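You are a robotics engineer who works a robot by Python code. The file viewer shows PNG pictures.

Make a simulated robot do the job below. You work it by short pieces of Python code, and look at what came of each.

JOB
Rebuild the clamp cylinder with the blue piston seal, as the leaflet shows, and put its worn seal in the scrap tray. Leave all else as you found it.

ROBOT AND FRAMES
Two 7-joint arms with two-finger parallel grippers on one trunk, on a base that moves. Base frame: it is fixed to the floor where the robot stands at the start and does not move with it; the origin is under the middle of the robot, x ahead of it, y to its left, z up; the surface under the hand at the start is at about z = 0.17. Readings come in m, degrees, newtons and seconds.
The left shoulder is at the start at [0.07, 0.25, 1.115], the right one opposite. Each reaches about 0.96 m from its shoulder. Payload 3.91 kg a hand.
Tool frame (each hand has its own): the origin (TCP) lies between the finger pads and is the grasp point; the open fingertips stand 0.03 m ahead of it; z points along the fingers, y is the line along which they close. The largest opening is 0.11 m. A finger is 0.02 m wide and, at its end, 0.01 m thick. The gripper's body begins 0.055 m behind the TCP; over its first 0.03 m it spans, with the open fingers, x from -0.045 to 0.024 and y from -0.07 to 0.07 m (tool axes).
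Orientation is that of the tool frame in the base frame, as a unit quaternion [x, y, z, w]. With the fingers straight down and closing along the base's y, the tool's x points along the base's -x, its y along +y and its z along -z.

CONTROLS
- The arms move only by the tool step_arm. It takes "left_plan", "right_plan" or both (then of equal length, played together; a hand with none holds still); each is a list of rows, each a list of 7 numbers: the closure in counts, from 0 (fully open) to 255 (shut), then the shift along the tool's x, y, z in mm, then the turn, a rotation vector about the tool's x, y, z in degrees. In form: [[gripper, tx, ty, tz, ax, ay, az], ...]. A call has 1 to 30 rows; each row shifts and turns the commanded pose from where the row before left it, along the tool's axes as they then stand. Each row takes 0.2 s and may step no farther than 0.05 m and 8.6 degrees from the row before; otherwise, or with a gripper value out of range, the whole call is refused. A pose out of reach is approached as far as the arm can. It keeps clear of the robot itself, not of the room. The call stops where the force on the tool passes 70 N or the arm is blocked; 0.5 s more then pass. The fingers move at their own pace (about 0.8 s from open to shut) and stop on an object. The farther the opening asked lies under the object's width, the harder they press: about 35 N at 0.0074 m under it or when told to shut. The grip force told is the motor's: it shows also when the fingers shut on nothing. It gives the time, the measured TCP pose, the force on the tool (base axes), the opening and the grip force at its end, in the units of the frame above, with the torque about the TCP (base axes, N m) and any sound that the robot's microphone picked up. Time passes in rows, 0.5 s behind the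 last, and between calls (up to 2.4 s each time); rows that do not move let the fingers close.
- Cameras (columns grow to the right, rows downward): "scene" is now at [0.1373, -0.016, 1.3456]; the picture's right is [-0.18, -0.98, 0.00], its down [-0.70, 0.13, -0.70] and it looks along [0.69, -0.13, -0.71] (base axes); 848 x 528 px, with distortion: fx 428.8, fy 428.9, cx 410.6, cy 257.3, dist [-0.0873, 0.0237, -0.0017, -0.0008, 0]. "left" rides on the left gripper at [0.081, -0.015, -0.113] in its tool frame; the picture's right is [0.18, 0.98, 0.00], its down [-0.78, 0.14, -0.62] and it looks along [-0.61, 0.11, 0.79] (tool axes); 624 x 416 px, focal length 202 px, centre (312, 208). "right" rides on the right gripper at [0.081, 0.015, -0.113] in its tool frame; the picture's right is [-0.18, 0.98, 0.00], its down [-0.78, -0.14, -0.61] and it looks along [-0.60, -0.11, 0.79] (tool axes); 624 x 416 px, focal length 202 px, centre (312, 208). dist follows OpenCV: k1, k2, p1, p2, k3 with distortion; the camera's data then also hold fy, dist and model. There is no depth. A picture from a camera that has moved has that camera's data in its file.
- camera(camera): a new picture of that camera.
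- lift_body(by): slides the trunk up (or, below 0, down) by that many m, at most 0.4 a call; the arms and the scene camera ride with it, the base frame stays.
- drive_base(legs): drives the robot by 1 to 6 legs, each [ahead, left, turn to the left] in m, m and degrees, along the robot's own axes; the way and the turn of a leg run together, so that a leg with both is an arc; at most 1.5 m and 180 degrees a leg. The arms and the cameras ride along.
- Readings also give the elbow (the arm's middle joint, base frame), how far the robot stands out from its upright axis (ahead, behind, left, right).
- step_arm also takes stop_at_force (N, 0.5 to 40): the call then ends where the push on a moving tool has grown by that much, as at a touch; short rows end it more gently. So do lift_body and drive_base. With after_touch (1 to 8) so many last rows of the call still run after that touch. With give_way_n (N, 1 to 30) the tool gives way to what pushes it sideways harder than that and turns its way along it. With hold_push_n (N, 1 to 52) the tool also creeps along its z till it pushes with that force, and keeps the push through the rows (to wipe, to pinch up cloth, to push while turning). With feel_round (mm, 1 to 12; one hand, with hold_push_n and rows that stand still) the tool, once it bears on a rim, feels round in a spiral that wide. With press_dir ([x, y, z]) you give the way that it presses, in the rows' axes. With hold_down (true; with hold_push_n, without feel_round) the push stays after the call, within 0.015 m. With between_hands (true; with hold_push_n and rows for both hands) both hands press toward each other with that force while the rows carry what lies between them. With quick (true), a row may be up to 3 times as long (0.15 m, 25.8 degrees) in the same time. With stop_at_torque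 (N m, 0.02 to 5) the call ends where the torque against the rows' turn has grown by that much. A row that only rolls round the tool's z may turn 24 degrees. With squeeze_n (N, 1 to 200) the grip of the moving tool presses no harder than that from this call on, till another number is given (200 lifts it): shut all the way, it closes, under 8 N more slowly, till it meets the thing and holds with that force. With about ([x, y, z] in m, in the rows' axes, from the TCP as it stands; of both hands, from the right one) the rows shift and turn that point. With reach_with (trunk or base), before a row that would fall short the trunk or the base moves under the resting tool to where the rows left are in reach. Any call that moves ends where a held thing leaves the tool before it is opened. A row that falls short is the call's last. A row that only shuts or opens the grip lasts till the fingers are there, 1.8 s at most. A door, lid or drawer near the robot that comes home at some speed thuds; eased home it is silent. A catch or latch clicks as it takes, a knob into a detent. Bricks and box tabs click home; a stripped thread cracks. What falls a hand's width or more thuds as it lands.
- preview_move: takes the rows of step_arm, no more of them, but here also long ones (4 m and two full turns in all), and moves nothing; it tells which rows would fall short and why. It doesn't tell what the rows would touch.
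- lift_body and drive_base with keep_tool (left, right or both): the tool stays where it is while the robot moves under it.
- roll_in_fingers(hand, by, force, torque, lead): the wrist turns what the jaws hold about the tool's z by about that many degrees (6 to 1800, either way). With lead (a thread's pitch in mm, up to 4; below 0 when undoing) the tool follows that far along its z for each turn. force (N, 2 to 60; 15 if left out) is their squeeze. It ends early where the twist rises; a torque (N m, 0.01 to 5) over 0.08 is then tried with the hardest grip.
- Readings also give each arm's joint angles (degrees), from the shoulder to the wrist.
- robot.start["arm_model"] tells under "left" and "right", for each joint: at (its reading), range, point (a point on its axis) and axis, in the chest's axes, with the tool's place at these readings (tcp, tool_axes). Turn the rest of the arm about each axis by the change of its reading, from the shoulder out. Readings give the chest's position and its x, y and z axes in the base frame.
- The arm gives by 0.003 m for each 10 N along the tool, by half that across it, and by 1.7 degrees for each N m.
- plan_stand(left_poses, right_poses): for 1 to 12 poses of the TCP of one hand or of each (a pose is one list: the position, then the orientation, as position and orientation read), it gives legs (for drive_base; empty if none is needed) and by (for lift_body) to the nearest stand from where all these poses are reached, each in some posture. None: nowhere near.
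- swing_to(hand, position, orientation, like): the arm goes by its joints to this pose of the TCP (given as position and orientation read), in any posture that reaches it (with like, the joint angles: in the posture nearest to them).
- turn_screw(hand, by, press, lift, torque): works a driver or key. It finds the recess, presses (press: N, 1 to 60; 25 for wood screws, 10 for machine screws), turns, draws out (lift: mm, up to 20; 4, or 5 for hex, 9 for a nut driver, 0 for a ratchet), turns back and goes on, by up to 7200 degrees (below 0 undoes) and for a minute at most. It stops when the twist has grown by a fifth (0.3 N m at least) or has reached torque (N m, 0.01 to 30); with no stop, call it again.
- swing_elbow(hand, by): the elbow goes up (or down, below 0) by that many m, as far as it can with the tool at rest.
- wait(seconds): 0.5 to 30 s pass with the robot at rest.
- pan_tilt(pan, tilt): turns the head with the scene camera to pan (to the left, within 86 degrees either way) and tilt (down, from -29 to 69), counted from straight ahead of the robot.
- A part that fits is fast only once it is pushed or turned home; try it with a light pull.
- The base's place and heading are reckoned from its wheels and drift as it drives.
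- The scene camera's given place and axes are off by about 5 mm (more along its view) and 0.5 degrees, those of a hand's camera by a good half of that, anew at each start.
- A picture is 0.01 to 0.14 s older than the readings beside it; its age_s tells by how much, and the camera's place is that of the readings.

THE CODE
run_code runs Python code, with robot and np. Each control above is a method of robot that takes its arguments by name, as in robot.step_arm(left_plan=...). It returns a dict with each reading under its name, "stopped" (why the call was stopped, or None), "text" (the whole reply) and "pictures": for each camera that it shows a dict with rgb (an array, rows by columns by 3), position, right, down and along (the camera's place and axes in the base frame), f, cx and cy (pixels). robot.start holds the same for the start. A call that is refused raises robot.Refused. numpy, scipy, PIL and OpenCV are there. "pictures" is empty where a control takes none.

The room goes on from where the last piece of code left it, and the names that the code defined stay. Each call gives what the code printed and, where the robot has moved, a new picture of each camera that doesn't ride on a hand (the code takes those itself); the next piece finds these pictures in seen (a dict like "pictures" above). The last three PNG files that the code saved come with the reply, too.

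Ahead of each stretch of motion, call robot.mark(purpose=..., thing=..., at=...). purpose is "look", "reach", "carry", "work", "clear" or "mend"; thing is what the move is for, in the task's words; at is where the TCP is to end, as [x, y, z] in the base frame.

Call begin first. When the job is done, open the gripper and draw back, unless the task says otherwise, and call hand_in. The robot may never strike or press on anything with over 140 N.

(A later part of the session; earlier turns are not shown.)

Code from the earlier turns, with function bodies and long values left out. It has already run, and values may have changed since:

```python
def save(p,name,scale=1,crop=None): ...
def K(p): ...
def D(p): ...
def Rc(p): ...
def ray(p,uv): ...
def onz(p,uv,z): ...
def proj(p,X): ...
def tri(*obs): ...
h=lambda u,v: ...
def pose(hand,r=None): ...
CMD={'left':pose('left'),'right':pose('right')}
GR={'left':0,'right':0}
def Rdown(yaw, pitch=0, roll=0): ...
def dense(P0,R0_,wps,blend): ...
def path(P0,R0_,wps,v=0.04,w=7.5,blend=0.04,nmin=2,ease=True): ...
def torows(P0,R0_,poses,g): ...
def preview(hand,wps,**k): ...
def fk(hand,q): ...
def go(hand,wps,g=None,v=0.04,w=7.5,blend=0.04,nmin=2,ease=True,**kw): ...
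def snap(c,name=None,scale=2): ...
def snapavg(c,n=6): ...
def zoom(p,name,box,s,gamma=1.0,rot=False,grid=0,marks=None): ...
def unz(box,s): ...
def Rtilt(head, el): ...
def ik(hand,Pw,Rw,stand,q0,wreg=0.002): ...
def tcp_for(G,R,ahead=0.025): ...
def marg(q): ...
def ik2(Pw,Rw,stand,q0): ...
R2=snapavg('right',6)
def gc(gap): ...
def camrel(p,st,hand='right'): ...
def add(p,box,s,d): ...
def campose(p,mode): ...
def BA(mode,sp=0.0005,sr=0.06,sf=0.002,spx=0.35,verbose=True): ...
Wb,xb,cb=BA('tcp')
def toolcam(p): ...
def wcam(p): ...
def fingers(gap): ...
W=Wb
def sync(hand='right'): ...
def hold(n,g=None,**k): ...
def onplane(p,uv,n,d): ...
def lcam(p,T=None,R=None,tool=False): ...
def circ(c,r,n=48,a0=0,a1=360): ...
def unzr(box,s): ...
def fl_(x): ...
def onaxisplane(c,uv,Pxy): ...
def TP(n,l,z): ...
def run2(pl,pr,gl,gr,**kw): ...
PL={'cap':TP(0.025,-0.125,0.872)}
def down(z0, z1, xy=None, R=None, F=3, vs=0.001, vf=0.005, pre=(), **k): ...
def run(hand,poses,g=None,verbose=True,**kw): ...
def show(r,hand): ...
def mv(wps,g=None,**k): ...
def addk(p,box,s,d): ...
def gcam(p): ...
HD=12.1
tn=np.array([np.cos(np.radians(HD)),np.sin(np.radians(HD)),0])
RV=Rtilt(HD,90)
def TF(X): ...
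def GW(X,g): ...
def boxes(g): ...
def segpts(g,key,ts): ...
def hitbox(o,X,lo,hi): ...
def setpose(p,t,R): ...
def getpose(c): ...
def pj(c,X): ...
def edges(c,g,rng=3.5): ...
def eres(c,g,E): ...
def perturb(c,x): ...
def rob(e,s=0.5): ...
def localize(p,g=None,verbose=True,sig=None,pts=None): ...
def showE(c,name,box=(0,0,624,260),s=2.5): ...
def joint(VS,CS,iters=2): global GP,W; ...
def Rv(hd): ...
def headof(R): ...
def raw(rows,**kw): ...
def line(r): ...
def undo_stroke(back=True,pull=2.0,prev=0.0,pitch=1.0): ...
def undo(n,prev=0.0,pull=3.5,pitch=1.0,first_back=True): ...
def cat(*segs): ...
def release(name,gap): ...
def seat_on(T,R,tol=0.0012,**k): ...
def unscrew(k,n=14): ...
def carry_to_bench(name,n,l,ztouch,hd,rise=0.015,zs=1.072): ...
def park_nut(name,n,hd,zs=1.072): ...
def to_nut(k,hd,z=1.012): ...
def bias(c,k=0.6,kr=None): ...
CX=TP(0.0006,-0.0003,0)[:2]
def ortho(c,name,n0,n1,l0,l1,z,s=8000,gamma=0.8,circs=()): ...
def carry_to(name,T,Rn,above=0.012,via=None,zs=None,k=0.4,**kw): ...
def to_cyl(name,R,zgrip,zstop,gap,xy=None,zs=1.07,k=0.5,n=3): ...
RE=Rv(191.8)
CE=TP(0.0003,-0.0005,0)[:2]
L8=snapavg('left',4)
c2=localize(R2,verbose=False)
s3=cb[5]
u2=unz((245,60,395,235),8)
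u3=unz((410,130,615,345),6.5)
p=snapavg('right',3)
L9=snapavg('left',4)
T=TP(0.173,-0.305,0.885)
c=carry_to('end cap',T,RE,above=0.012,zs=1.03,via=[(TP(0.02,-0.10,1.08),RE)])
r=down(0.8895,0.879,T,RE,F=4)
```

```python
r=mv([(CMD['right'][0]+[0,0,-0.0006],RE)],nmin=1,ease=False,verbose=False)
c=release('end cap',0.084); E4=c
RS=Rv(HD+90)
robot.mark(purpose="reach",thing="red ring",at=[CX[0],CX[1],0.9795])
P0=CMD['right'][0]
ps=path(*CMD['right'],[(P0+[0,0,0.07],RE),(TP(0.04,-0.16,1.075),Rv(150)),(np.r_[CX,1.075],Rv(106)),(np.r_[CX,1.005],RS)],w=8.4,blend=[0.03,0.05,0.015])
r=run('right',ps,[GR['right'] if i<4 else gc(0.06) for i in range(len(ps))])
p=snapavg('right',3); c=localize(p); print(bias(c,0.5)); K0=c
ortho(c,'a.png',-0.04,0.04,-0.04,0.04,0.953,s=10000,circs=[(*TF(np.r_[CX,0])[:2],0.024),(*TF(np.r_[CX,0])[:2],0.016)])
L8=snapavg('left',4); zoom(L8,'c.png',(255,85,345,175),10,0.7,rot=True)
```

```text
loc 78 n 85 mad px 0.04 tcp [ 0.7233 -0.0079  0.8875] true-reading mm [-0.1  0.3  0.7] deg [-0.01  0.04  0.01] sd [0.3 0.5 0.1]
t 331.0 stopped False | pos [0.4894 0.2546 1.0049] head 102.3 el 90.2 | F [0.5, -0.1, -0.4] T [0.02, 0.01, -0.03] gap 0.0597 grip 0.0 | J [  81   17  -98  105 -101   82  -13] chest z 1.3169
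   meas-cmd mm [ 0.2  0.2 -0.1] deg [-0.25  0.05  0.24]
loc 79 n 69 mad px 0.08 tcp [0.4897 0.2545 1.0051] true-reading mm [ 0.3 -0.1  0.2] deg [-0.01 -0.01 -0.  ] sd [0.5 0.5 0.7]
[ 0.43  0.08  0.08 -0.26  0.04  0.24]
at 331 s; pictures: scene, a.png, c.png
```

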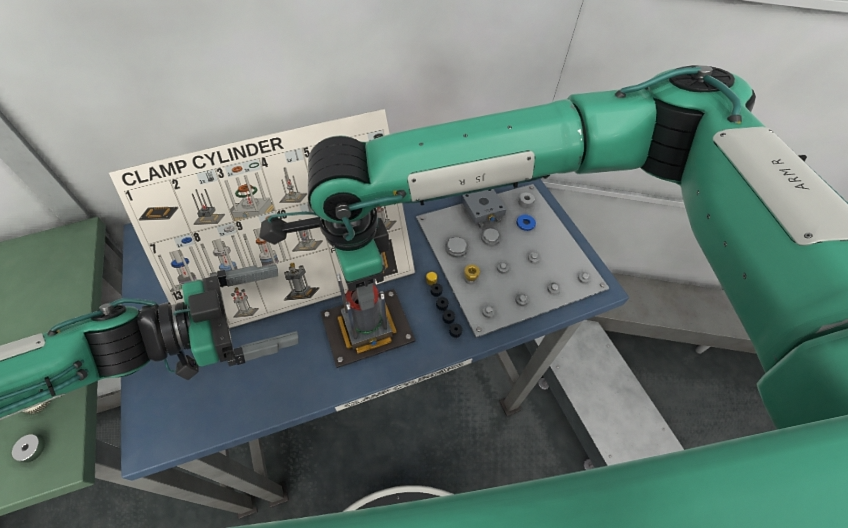

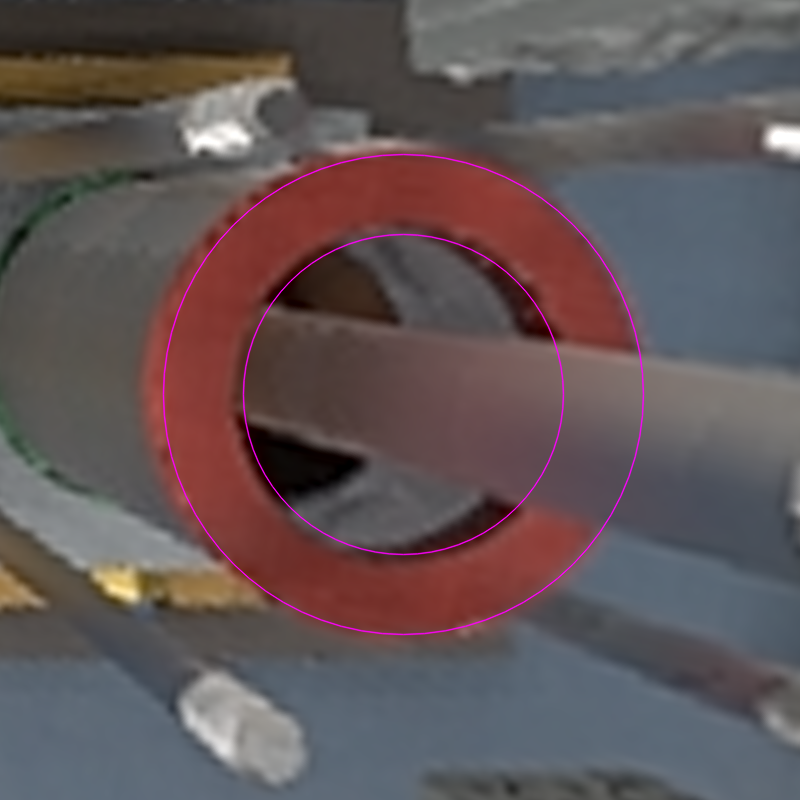

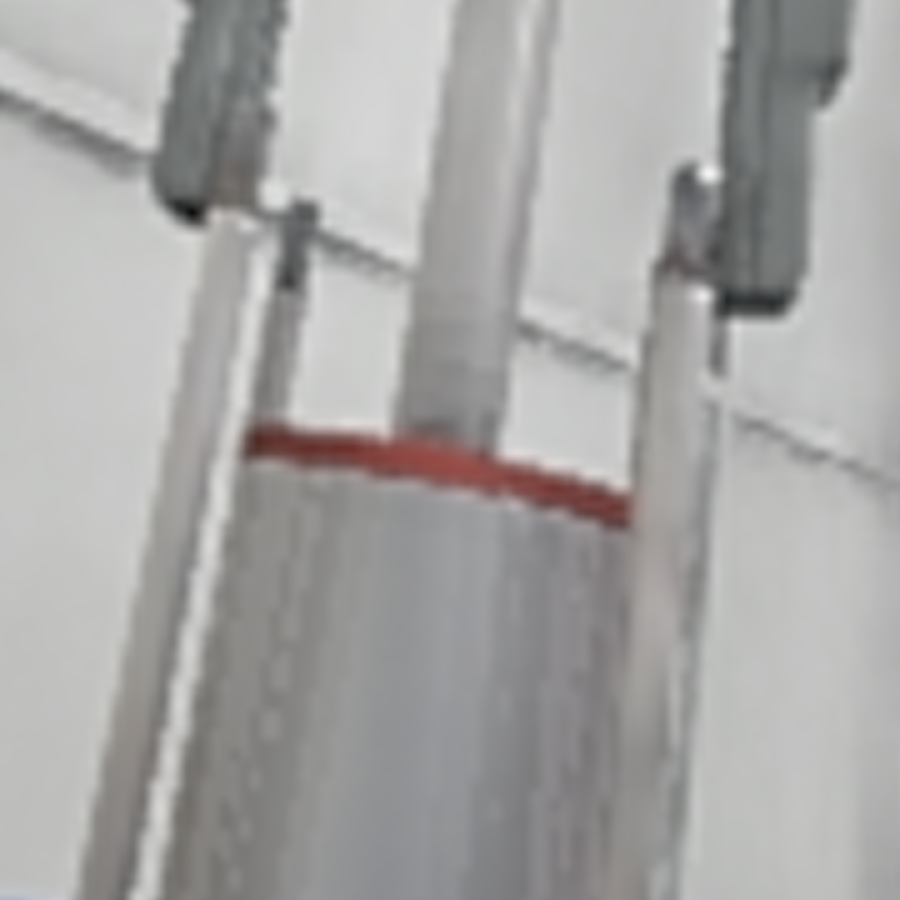

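```python
cl=localize(L8); u=unzr((255,85,345,175),10)
def zat(c,uv,Pxy): return onaxisplane(c,uv,np.array(Pxy))[2]
near=CX+0.025*(cl['position'][:2]-CX)/np.linalg.norm(cl['position'][:2]-CX)
print('ring top/bottom',zat(cl,u(440,441),near),zat(cl,u(436,481),near))
Ft=[c['tcp']+c['Rt'].apply([x,y,0.03]) for x,y in ((0.01,0.03),(0.01,0.04),(-0.01,0.03),(0.01,-0.03),(0.01,-0.04),(-0.01,-0.03))]
mk=[pj(cl,c['tcp']+c['Rt'].apply(f))[0] for f in fingers(0.0597)]+[pj(cl,circ(np.r_[CX,z],0.025,a0=30,a1=180))[0] for z in (0.953,0.949)]+[pj(cl,circ(np.r_[W[k][:2],0.986],0.002))[0] for k in ('nFL','nBL','nBR')]
zoom(L8,'c.png',(255,85,345,175),10,0.7,rot=True,marks=mk);
```

```text
loc 80 n 81 mad px 0.13 tcp [0.469  0.3881 0.9862] true-reading mm [ 0.7  0.1 -1.1] deg [0.08 0.02 0.11] sd [0.7 0.8 0.5]
ring top/bottom 0.9498674484547758 0.9458007263932572
at 331 s; pictures: c.png
```

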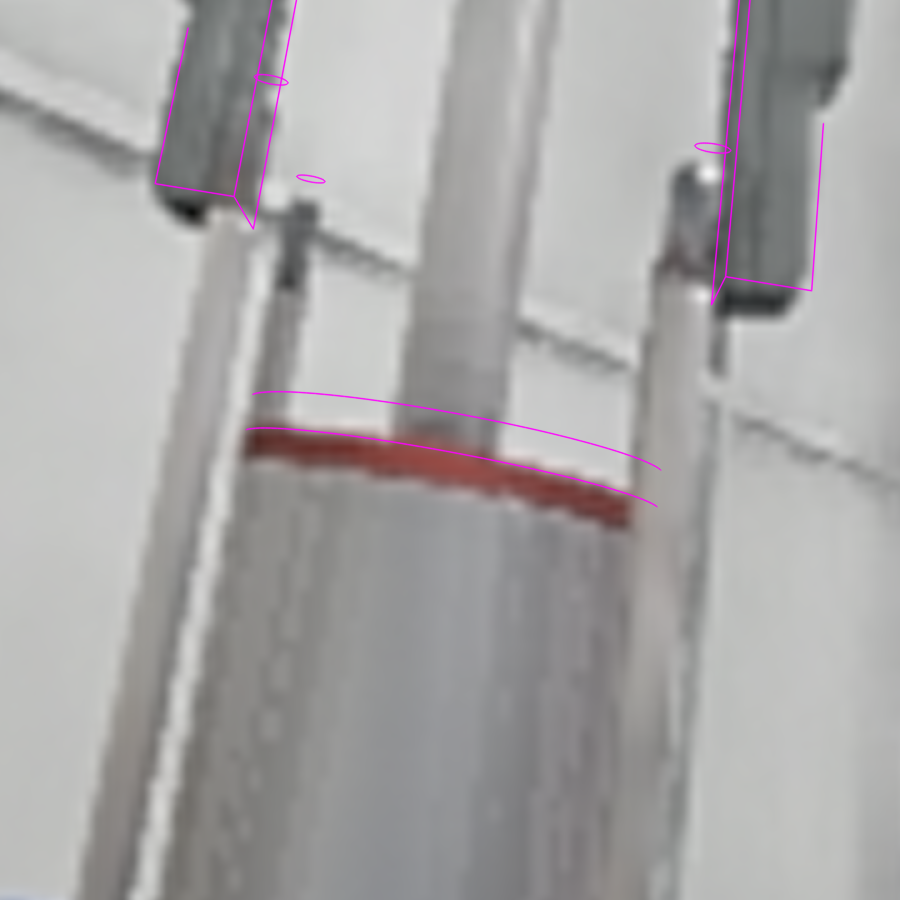

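```python
r=mv([(np.r_[CX,0.9787],RS)],v=0.007,g=gc(0.056))
p=snapavg('right',3); c=localize(p); K1=c; print(bias(c,0.7))
L8=snapavg('left',4); zoom(L8,'c.png',(255,105,345,155),14,0.7,rot=True)
```

```text
t 332.6 stopped False | pos [0.4883 0.2545 0.9801] head 102.0 el 89.9 | F [0.3, 0.5, -0.5] T [-0.02, 0.0, -0.01] gap 0.0553 grip 0.1 | J [  79   17 -100  104 -104   80  -13] chest z 1.3169
   meas-cmd mm [-0.9  0.1  1.4] deg [ 0.11 -0.23 -0.08]
loc 81 n 69 mad px 0.08 tcp [0.4886 0.2544 0.9791] true-reading mm [ 0.3 -0.1 -1. ] deg [-0.   -0.01 -0.02] sd [0.5 0.5 0.6]
[-0.7  -0.02  0.44  0.1  -0.25 -0.1 ]
at 333 s; pictures: scene, c.png
```

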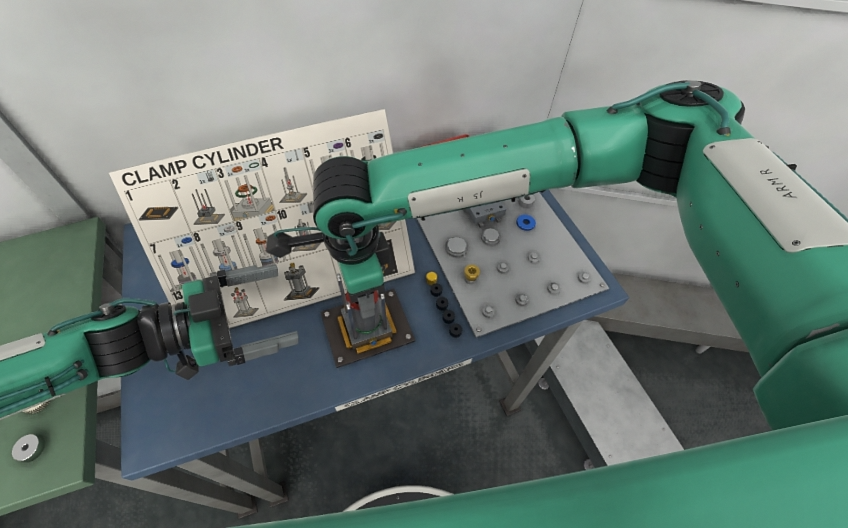

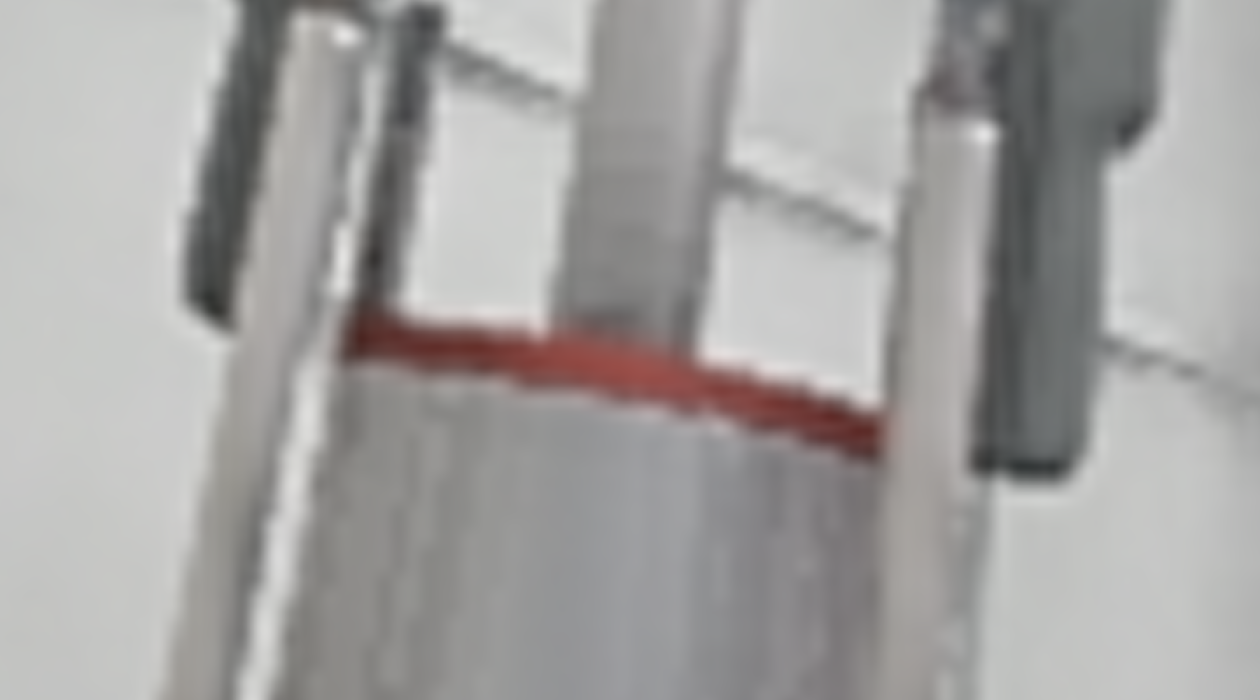

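```python
r=hold(1,g=255,squeeze_n=12)
p=snapavg('right',3); c=localize(p); K2=c
robot.mark(purpose="carry",thing="red ring",at=[CX[0],CX[1],1.07])
r=mv([(np.r_[CX,0.993],RS)],v=0.004,stop_at_force=6)
p=snapavg('right',3); c=localize(p); zoom(c,'a.png',(240,120,390,230),6,0.7); print(bias(c,0.5))
L8=snapavg('left',4); zoom(L8,'c.png',(255,105,345,175),11,0.7,rot=True)
```

```text
t 333.7 stopped False | pos [0.4883 0.254  0.9805] head 102.2 el 89.6 | F [-0.4, 0.2, 0.4] T [0.03, 0.01, -0.03] gap 0.0492 grip 9.4 | J [  79   17 -100  104 -104   80  -13] chest z 1.3169
   meas-cmd mm [-0.5 -0.4  1.5] deg [0.34 0.13 0.15]
loc 83 n 69 mad px 0.09 tcp [0.4885 0.254  0.9793] true-reading mm [ 0.2 -0.  -1.2] deg [ 0.   -0.01 -0.03] sd [0.5 0.5 0.6]
t 335.2 stopped False | pos [0.4889 0.2533 0.9932] head 102.1 el 90.3 | F [-0.4, 0.3, 0.3] T [-0.01, 0.02, 0.0] gap 0.0492 grip 10.2 | J [  80   17  -99  105 -103   81  -13] chest z 1.3169
   meas-cmd mm [-0.3 -1.1  0.2] deg [-0.32 -0.03 -0.01]
loc 84 n 69 mad px 0.06 tcp [0.4885 0.2545 0.9924] true-reading mm [-0.4  1.2 -0.8] deg [ 0.05  0.02 -0.02] sd [0.5 0.5 0.6]
[-0.75  0.03 -0.6  -0.27 -0.02 -0.03]
at 335 s; pictures: scene, a.png, c.png
```

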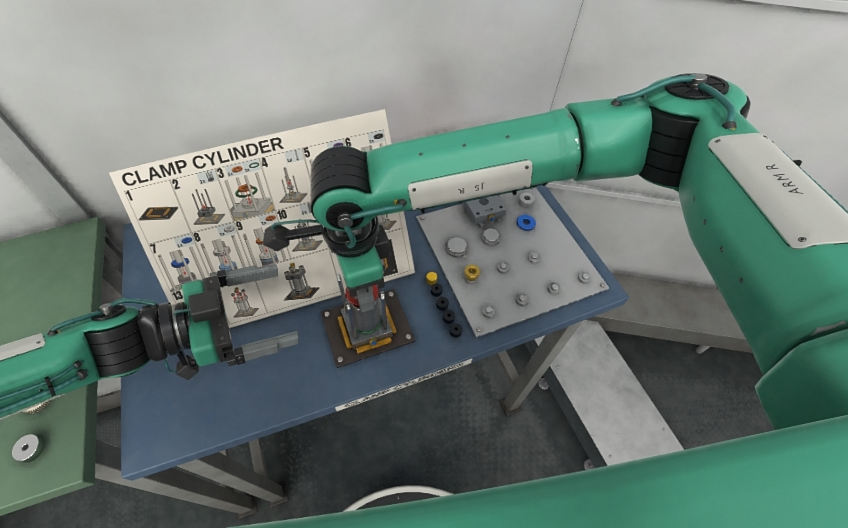

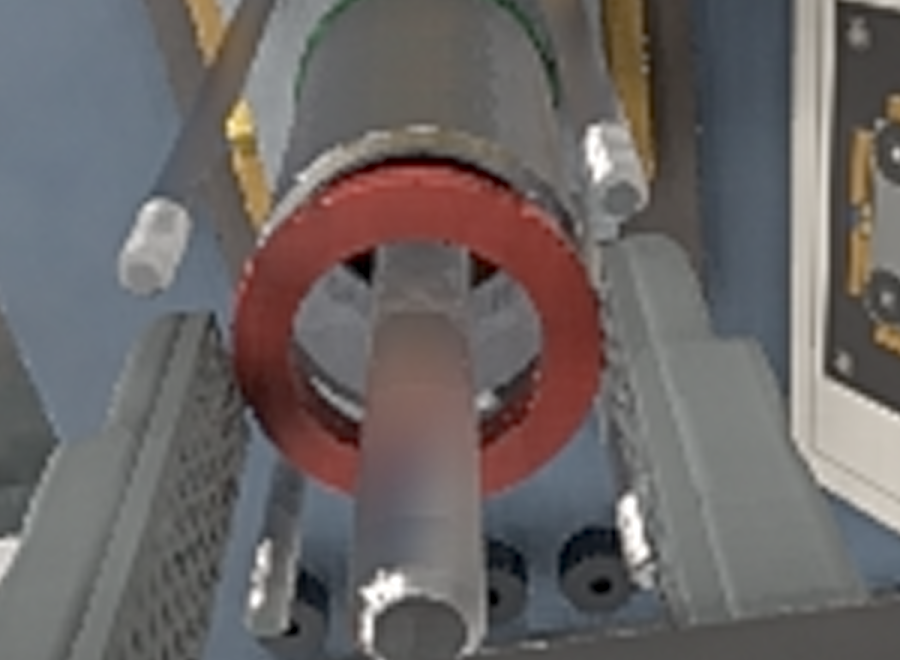

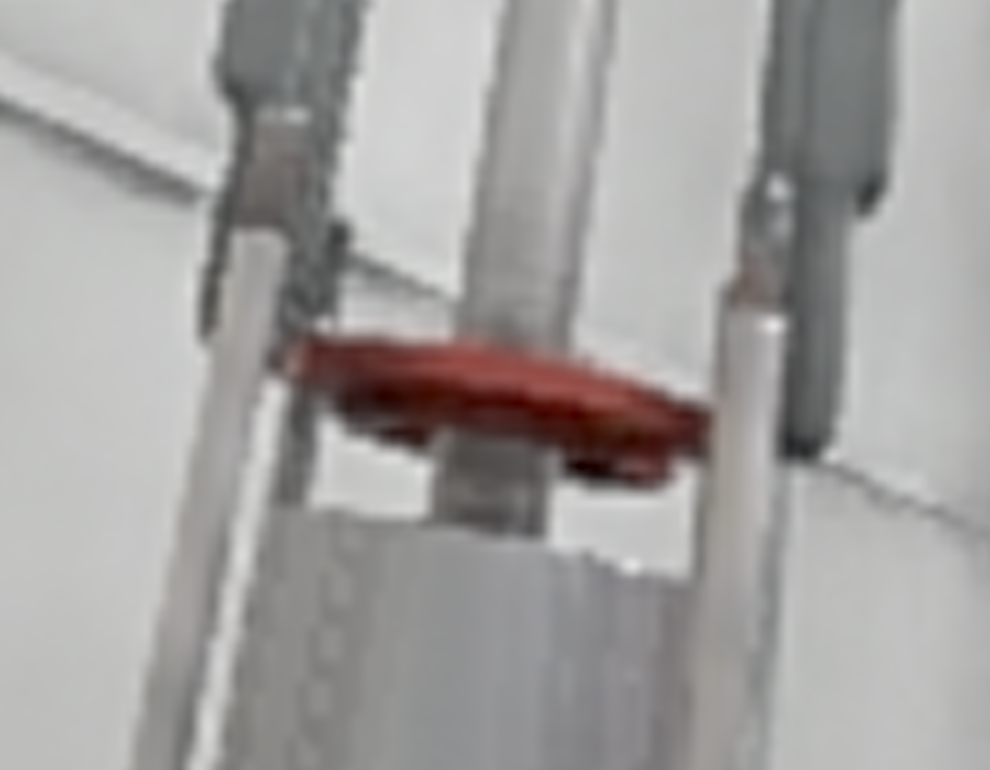

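```python
T=np.r_[W['big2'][:2],0.886]; PL['red ring']=T
robot.mark(purpose="carry",thing="red ring",at=T.tolist())
ps=cat(([(np.r_[CX,1.05],RS)],dict(v=0.015,ease=False)),([(np.r_[CX,1.085],RS),(TP(0.03,-0.14,1.07),Rv(60)),(np.r_[T[:2],0.98],RV),(np.r_[T[:2],0.90],RV)],dict(w=8.4,blend=[0.015,0.06,0.04])))
r=run('right',ps)
p=snapavg('right',3); c=localize(p); print(bias(c,0.4)); K3=c
tc=toolcam(p)
zoom(c,'a.png',(240,110,390,230),8,0.7,marks=[pj(tc,circ([0,0,0.0273],rr))[0] for rr in (0.025,0.0165)]+[pj(c,circ(np.r_[W['big2'][:2],0.856],0.015))[0]]);
```

```text
t 340.1 stopped False | pos [ 0.6477 -0.0096  0.9007] head 12.2 el 90.0 | F [-0.5, 0.9, -1.1] T [-0.01, -0.02, 0.01] gap 0.0492 grip 9.8 | J [  71   38  -96   81 -103   71   33] chest z 1.3263
   meas-cmd mm [-0.4 -1.2  0.7] deg [0.23 0.02 0.07]
loc 86 n 148 mad px 0.09 tcp [ 0.6499 -0.0088  0.9009] true-reading mm [2.2 0.8 0.2] deg [ 0.02 -0.   -0.05] sd [0.3 0.3 0.1]
[ 1.81 -0.45  0.91  0.25  0.02  0.03]
at 340 s; pictures: scene, a.png
```

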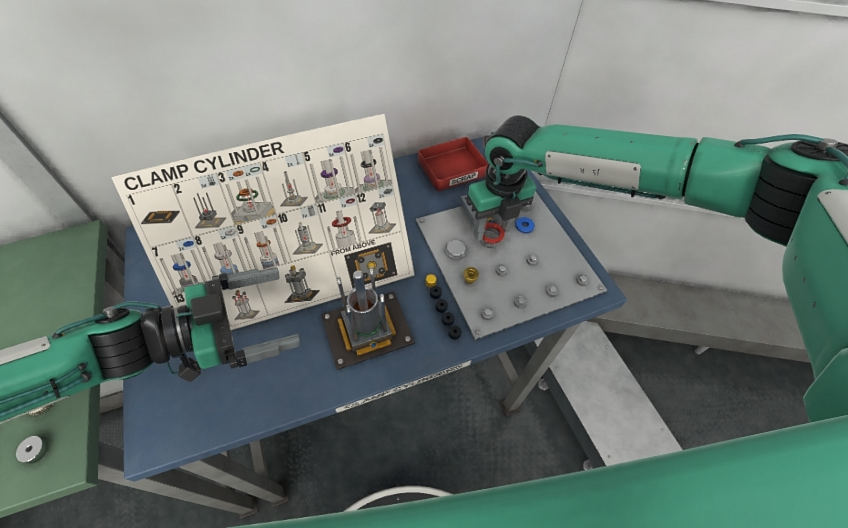

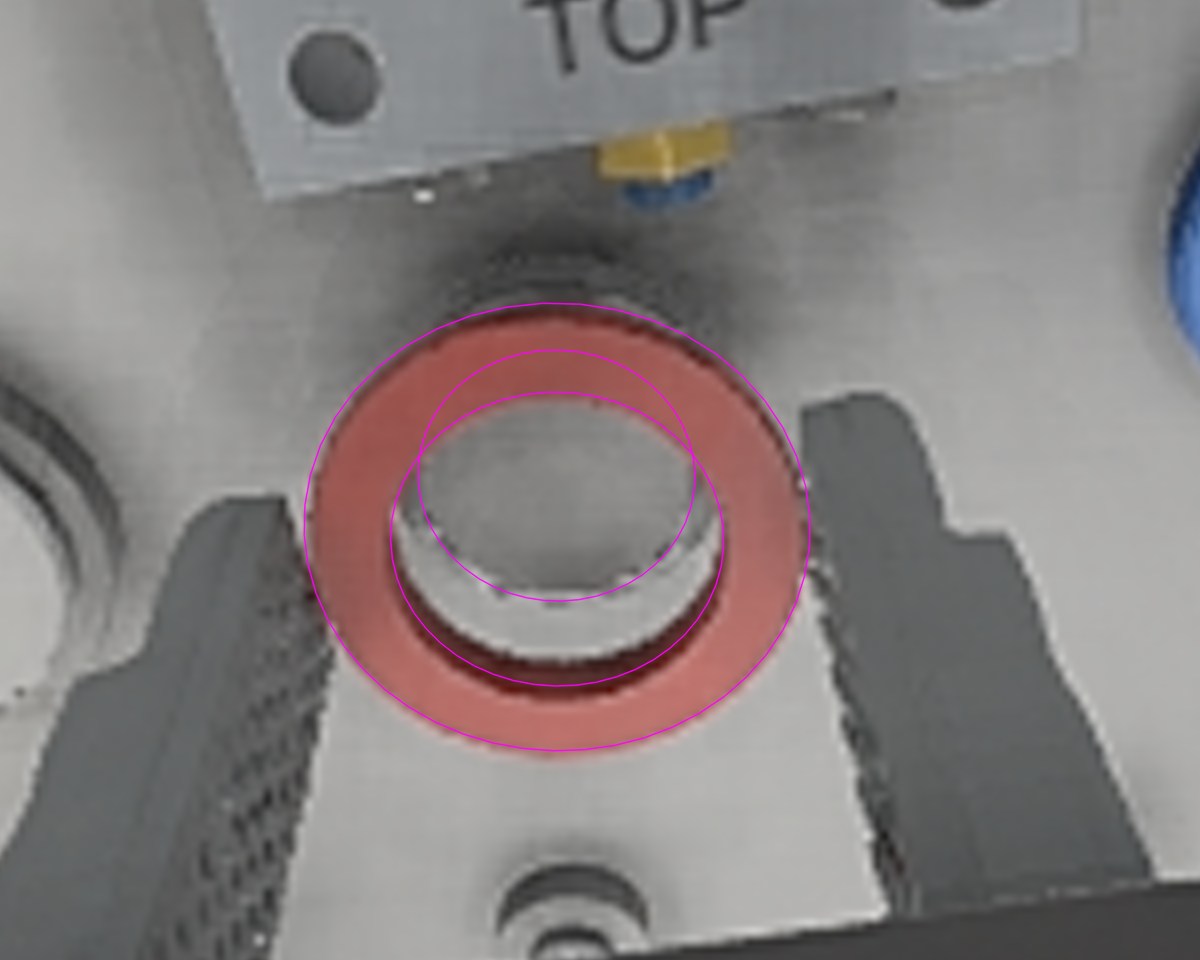

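```python
def fine(T,R,k=0.8,n=2,v=0.005):
    r=mv([(T,R)],v=v,verbose=False); p=snapavg('right',n); c=localize(p,verbose=False); print('true-target mm/deg',bias(c,k)); return c
T=np.r_[W['big2'][:2]+0.0006*tn[:2],0.886]
c=fine(T+[0,0,0.008],RV)
r=down(0.892,0.881,T,RV,F=2.5)
p=snapavg('right',3); c=localize(p); zoom(c,'a.png',(250,120,380,220),6,0.7);
```

```text
true-target mm/deg [ 0.54  0.68 -1.17  0.26  0.03  0.07]
t 343.3 stopped True | pos [ 0.6489 -0.0095  0.8882] head 12.2 el 89.9 | F [-0.3, 2.0, -0.1] T [0.05, -0.01, 0.04] gap 0.0492 grip 9.8 | J [  70   38  -96   80 -103   70   33] chest z 1.3262
   >> stopped in row 8 (right hand): the force on the tool changed by as much as was asked; the commanded pose now lies on the row's line, as far along as the tool got
   meas-cmd mm [ 0.2 -1.2  0. ] deg [ 0.24 -0.09  0.07]
loc 88 n 132 mad px 0.08 tcp [ 0.65   -0.0095  0.8878] true-reading mm [ 1.1  0.  -0.4] deg [ 0.07  0.07 -0.02] sd [0.2 0.3 0.1]
at 343 s; pictures: scene, a.png
```

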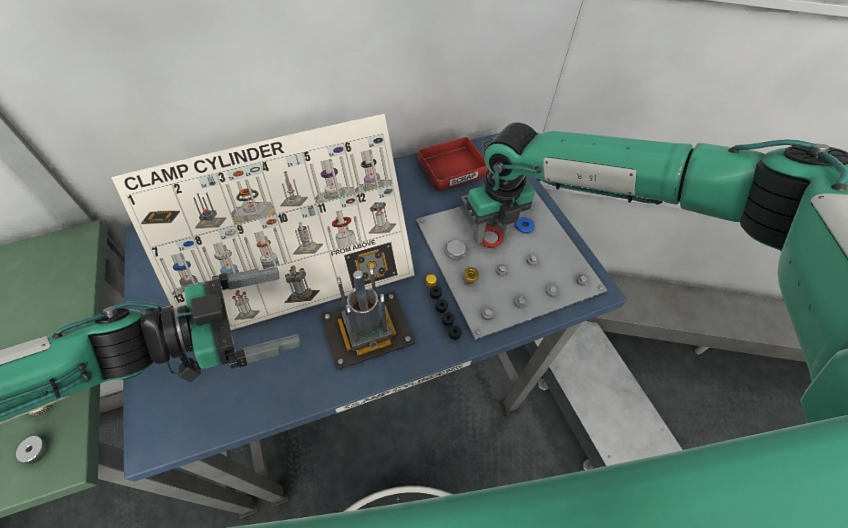

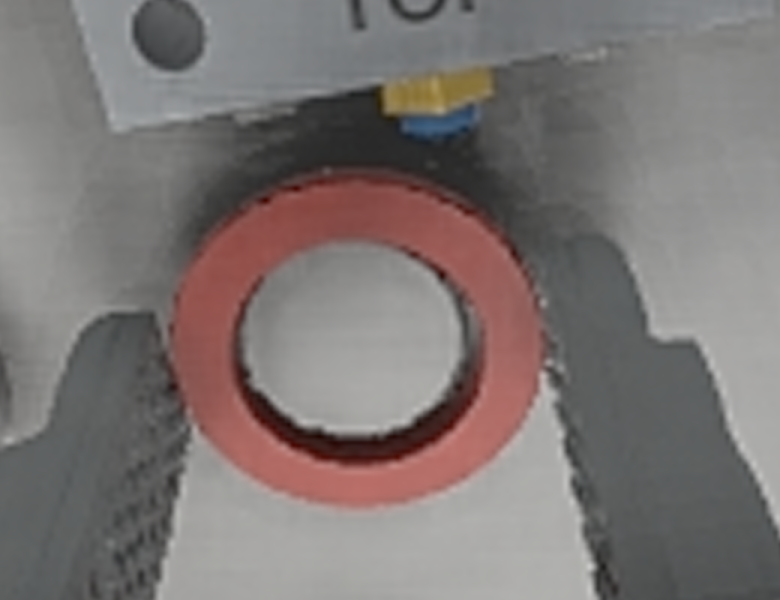

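```python
print(bias(c,0.8))
r=down(0.8878,0.882,T,RV,F=3,vs=0.0008)
p=snapavg('right',3); c=localize(p); zoom(c,'a.png',(250,120,380,220),5,0.7);
```

```text
[ 1.3  -1.2  -0.45  0.31 -0.02  0.06]
t 344.6 stopped True | pos [ 0.6486 -0.0077  0.8883] head 12.2 el 89.9 | F [2.4, 0.7, -0.4] T [-0.04, -0.09, -0.01] gap 0.0492 grip 9.6 | J [  70   38  -96   80 -104   70   34] chest z 1.3255
   >> stopped in row 4 (right hand): the force on the tool changed by as much as was asked; the commanded pose now lies on the row's line, as far along as the tool got
   meas-cmd mm [-0.1  0.6  0.5] deg [-0.33 -0.15  0.07]
loc 89 n 139 mad px 0.08 tcp [ 0.6496 -0.0081  0.8879] true-reading mm [ 1.  -0.4 -0.4] deg [ 0.08  0.1  -0.02] sd [0.2 0.3 0.1]
at 345 s; pictures: scene, a.png
```

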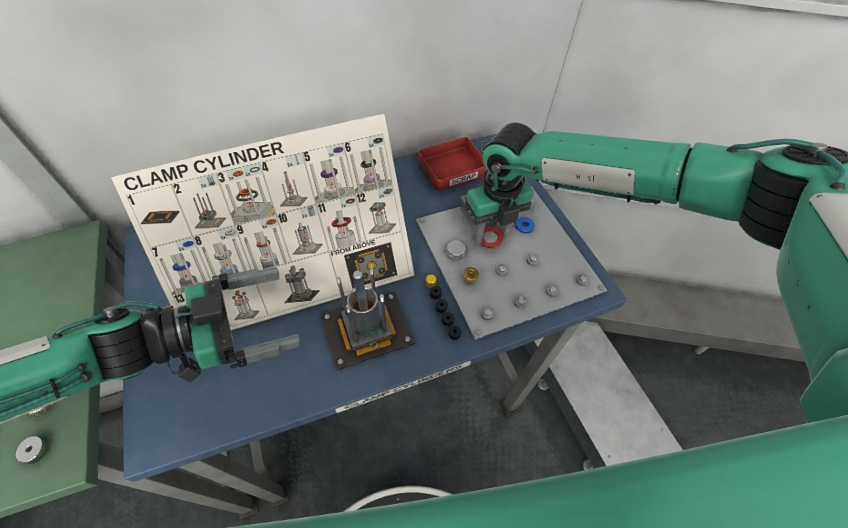

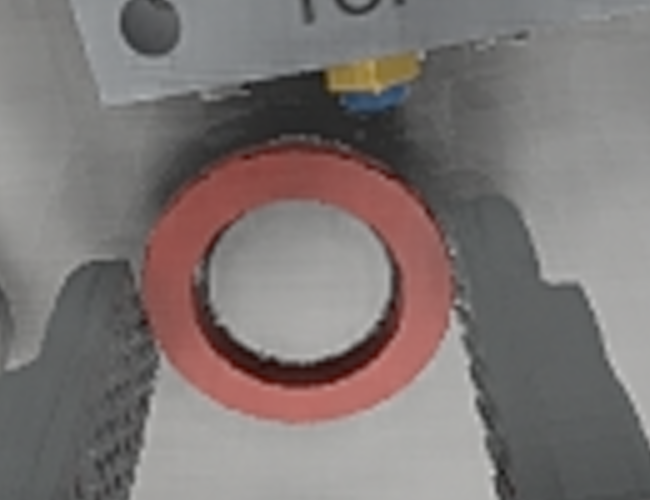

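```python
bias(c,0.5)
c=release('red ring',0.061); K4=c; zoom(c,'b.png',(250,120,380,220),5,0.7)
c=to_cyl('barrel',RV,0.972,1.0,0.061); B0=c
ortho(c,'a.png',-0.04,0.04,-0.04,0.04,0.948,s=10000,circs=[(*TF(np.r_[CX,0])[:2],0.025),(*TF(np.r_[CX,0])[:2],0.021)]);
```

```text
loc 90 n 137 mad px 0.07 tcp [ 0.6483 -0.0073  0.8881] true-reading mm [1.5 0.5 0.5] deg [0.14 0.06 0.01] sd [0.2 0.3 0.1]
t 348.6 stopped False | pos [0.4863 0.2564 0.9968] head 12.2 el 90.1 | F [0.6, -0.7, -0.1] T [0.0, -0.04, -0.01] gap 0.0611 grip 0.1 | J [  77   17  -96  104 -105   84   77] chest z 1.3263
   meas-cmd mm [-2.9  2.  -3.2] deg [-0.24  0.09  0.07]
loc 91 n 187 mad px 0.08 tcp [0.4858 0.2562 0.9966] true-reading mm [-0.5 -0.2 -0.2] deg [-0.03  0.04 -0.07] sd [0.5 0.5 0.4]
bias [-3.49  1.81 -3.44 -0.27  0.13  0.  ]
at 349 s; pictures: scene, b.png, a.png
```

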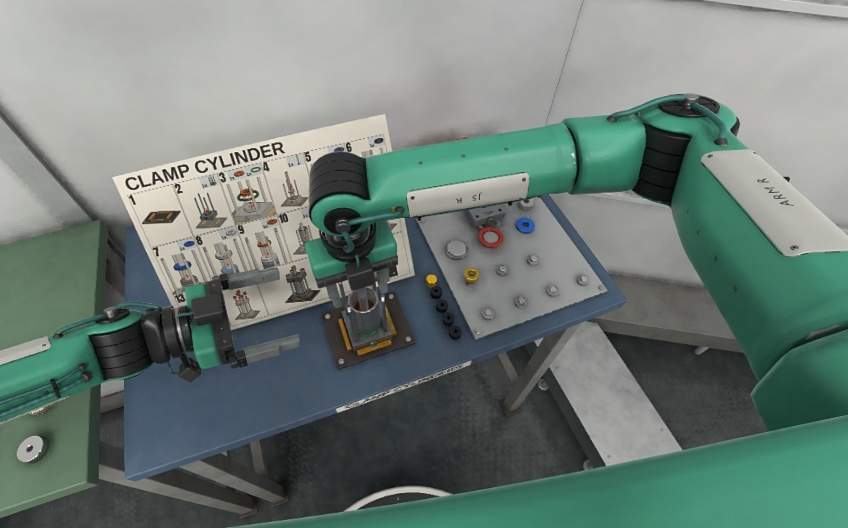

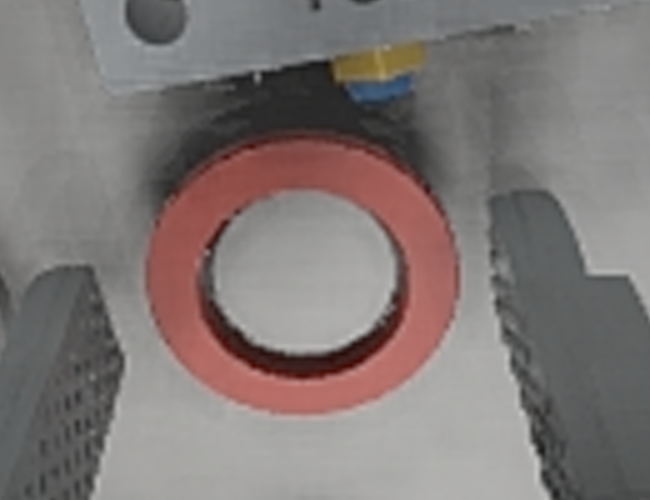

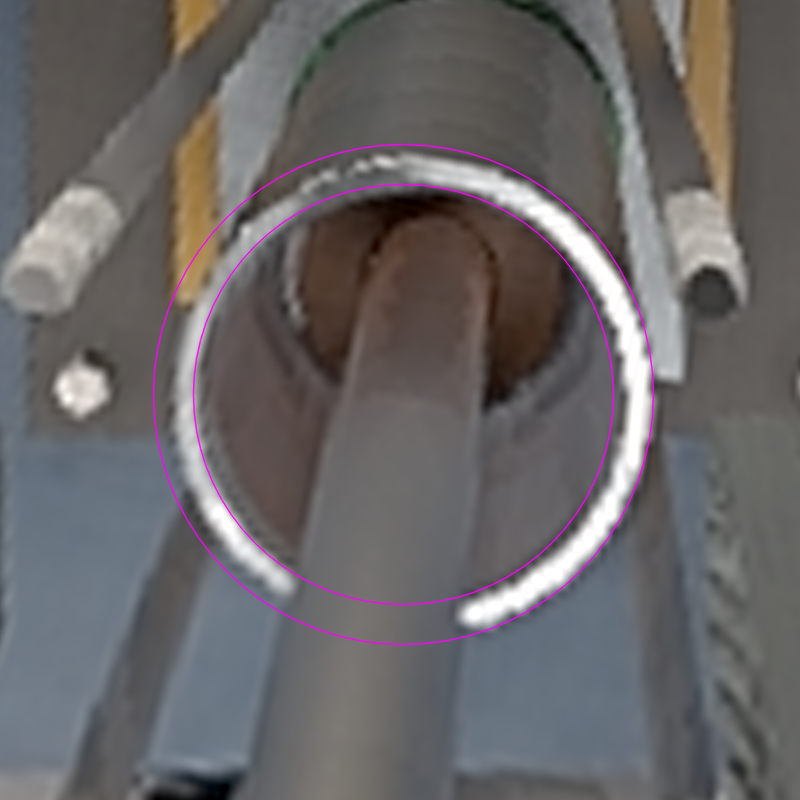

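```python
CB=TP(0.0005,-0.001,0)[:2]
c=fine(np.r_[CB,0.978],RV,v=0.008)
r=mv([(np.r_[CB,0.9715],RV)],v=0.003,stop_at_force=4,verbose=False)
r=hold(1,g=255,squeeze_n=30)
p=snapavg('right',3); c=localize(p); B1=c; print(bias(c,0.6))
robot.mark(purpose="carry",thing="barrel",at=[CX[0],CX[1],1.135])
r=mv([(np.r_[CB,1.005],RV)],v=0.005,stop_at_force=8)
p=snapavg('right',3); c=localize(p); zoom(c,'a.png',(240,110,390,230),5,0.7); print(bias(c,0.5))
L8=snapavg('left',4); zoom(L8,'c.png',(255,10,375,190),7,0.7,rot=True)
```

```text
true-target mm/deg [-1.03  0.33  0.3  -0.16  0.04 -0.04]
t 352.6 stopped False | pos [0.4887 0.2545 0.9717] head 12.3 el 90.0 | F [0.2, -0.9, -1.1] T [-0.02, -0.02, 0.02] gap 0.0472 grip 27.9 | J [  75   17  -98  103 -107   82   75] chest z 1.3262
   meas-cmd mm [-0.6  0.8  0.2] deg [-0.    0.    0.19]
loc 93 n 182 mad px 0.10 tcp [0.4894 0.2544 0.9704] true-reading mm [ 0.7 -0.1 -1.3] deg [-0.03  0.03 -0.14] sd [0.4 0.4 0.3]
[ 0.1   0.7  -1.11 -0.03  0.03  0.05]
t 354.9 stopped False | pos [0.4893 0.2518 1.0051] head 12.3 el 90.0 | F [0.5, 0.3, -1.9] T [0.06, -0.07, 0.0] gap 0.0472 grip 27.7 | J [  77   18  -95  105 -104   84   76] chest z 1.3262
   meas-cmd mm [ 0.  -1.9  0.1] deg [-0.    0.    0.19]
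loc 94 n 202 mad px 0.08 tcp [0.4892 0.2523 1.0047] true-reading mm [-0.1  0.5 -0.4] deg [-0.02  0.04 -0.16] sd [0.5 0.5 0.4]
[-0.06 -1.41 -0.26 -0.02  0.04  0.03]
at 355 s; pictures: scene, a.png, c.png
```

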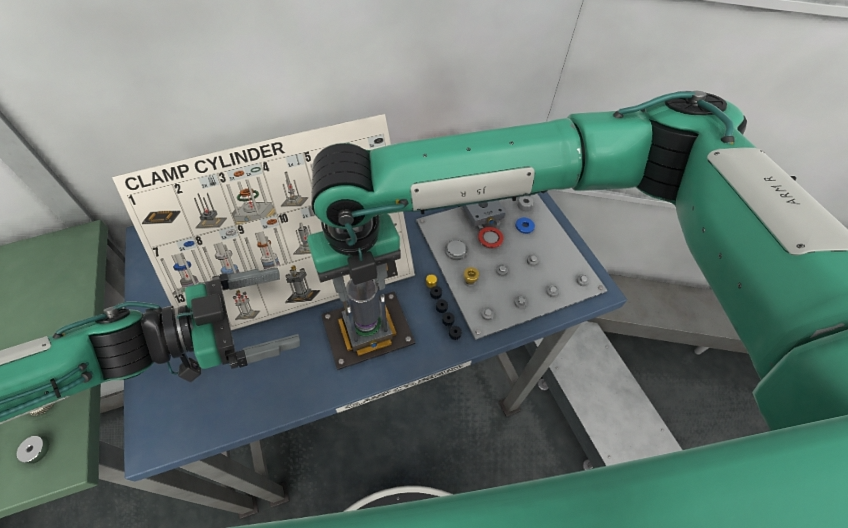

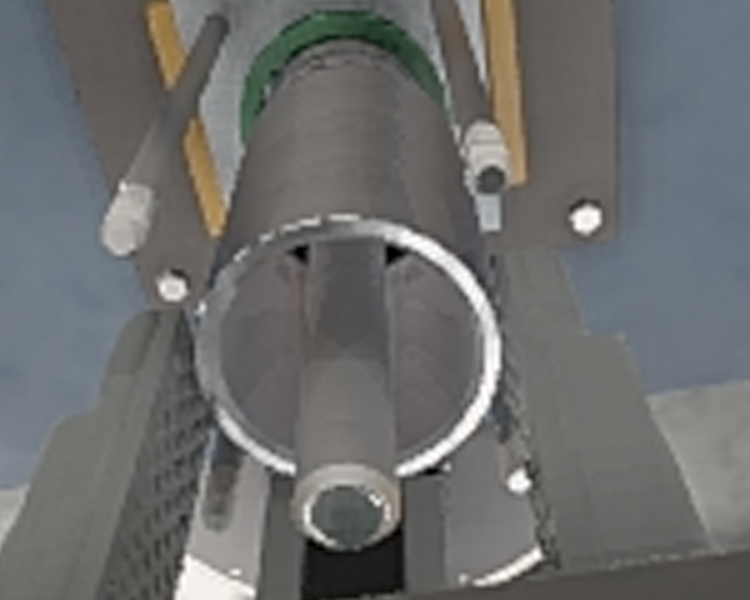

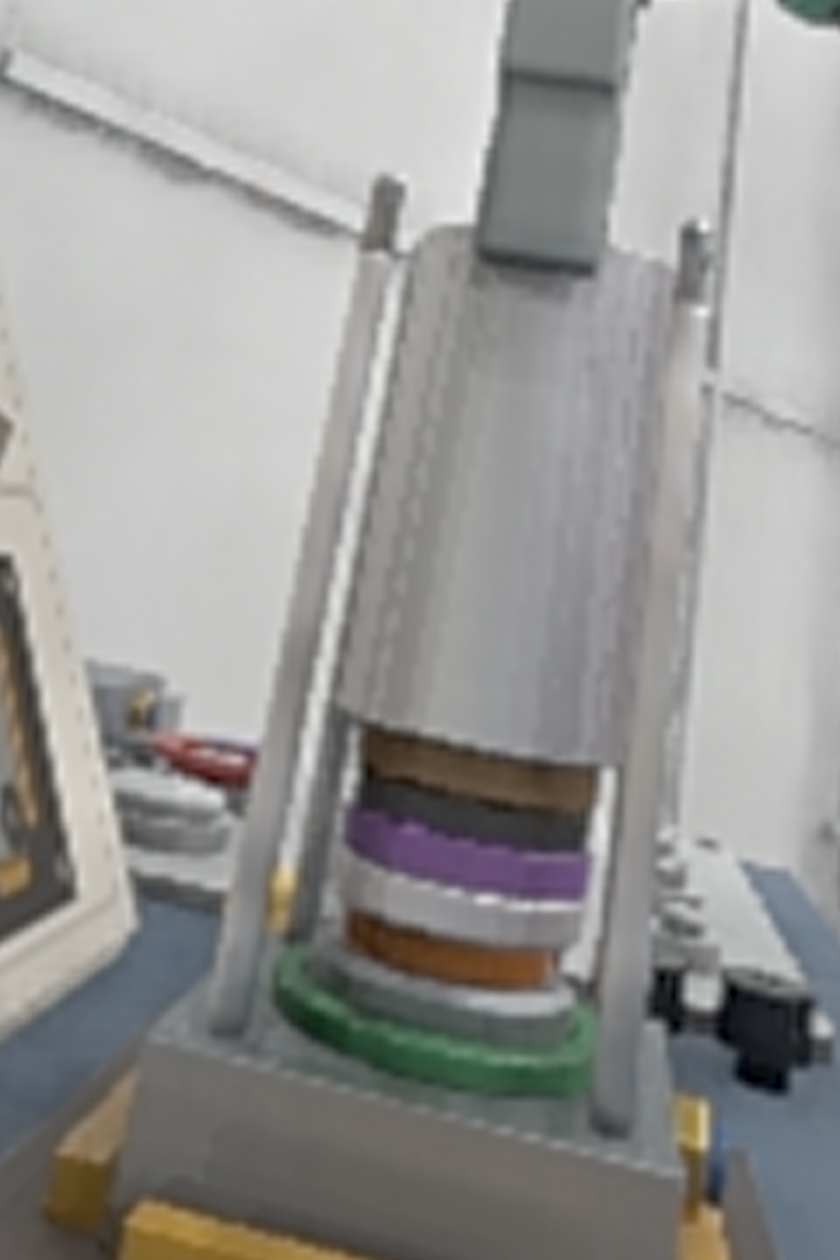

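```python
r=mv([(np.r_[CB,1.028],RV)],v=0.005,stop_at_force=6)
if not r['stopped']: r=mv([(np.r_[CB,1.137],RV)],v=0.02)
p=snapavg('right',3); c=localize(p); B2=c; zoom(c,'a.png',(240,70,390,230),5,0.7); print(bias(c,0.4))
LS=snapavg('left',8); zoom(LS,'c.png',(265,5,365,105),12,0.8,rot=True); zoom(LS,'b.png',(245,90,375,250),6,0.8,rot=True);
```

```text
t 356.6 stopped False | pos [0.4919 0.2533 1.0289] head 12.3 el 90.0 | F [0.3, -0.4, -1.1] T [0.0, -0.04, 0.01] gap 0.0472 grip 27.5 | J [  79   18  -94  106 -102   86   76] chest z 1.3262
   meas-cmd mm [ 2.6 -0.4  0.9] deg [-0.    0.    0.19]
t 358.6 stopped False | pos [0.4911 0.2527 1.1383] head 12.3 el 90.0 | F [1.0, 0.6, -1.0] T [0.02, -0.03, 0.01] gap 0.0472 grip 27.3 | J [ 87  18 -86 108 -92  94  78] chest z 1.3262
   meas-cmd mm [ 1.8 -1.   1.3] deg [-0.    0.    0.19]
loc 96 n 243 mad px 0.08 tcp [0.4895 0.2524 1.1382] true-reading mm [-1.6 -0.3 -0.1] deg [-0.11  0.11 -0.13] sd [0.7 0.4 0.6]
[ 0.18 -1.32  1.22 -0.11  0.11  0.06]
at 359 s; pictures: scene, a.png, c.png, b.png
```

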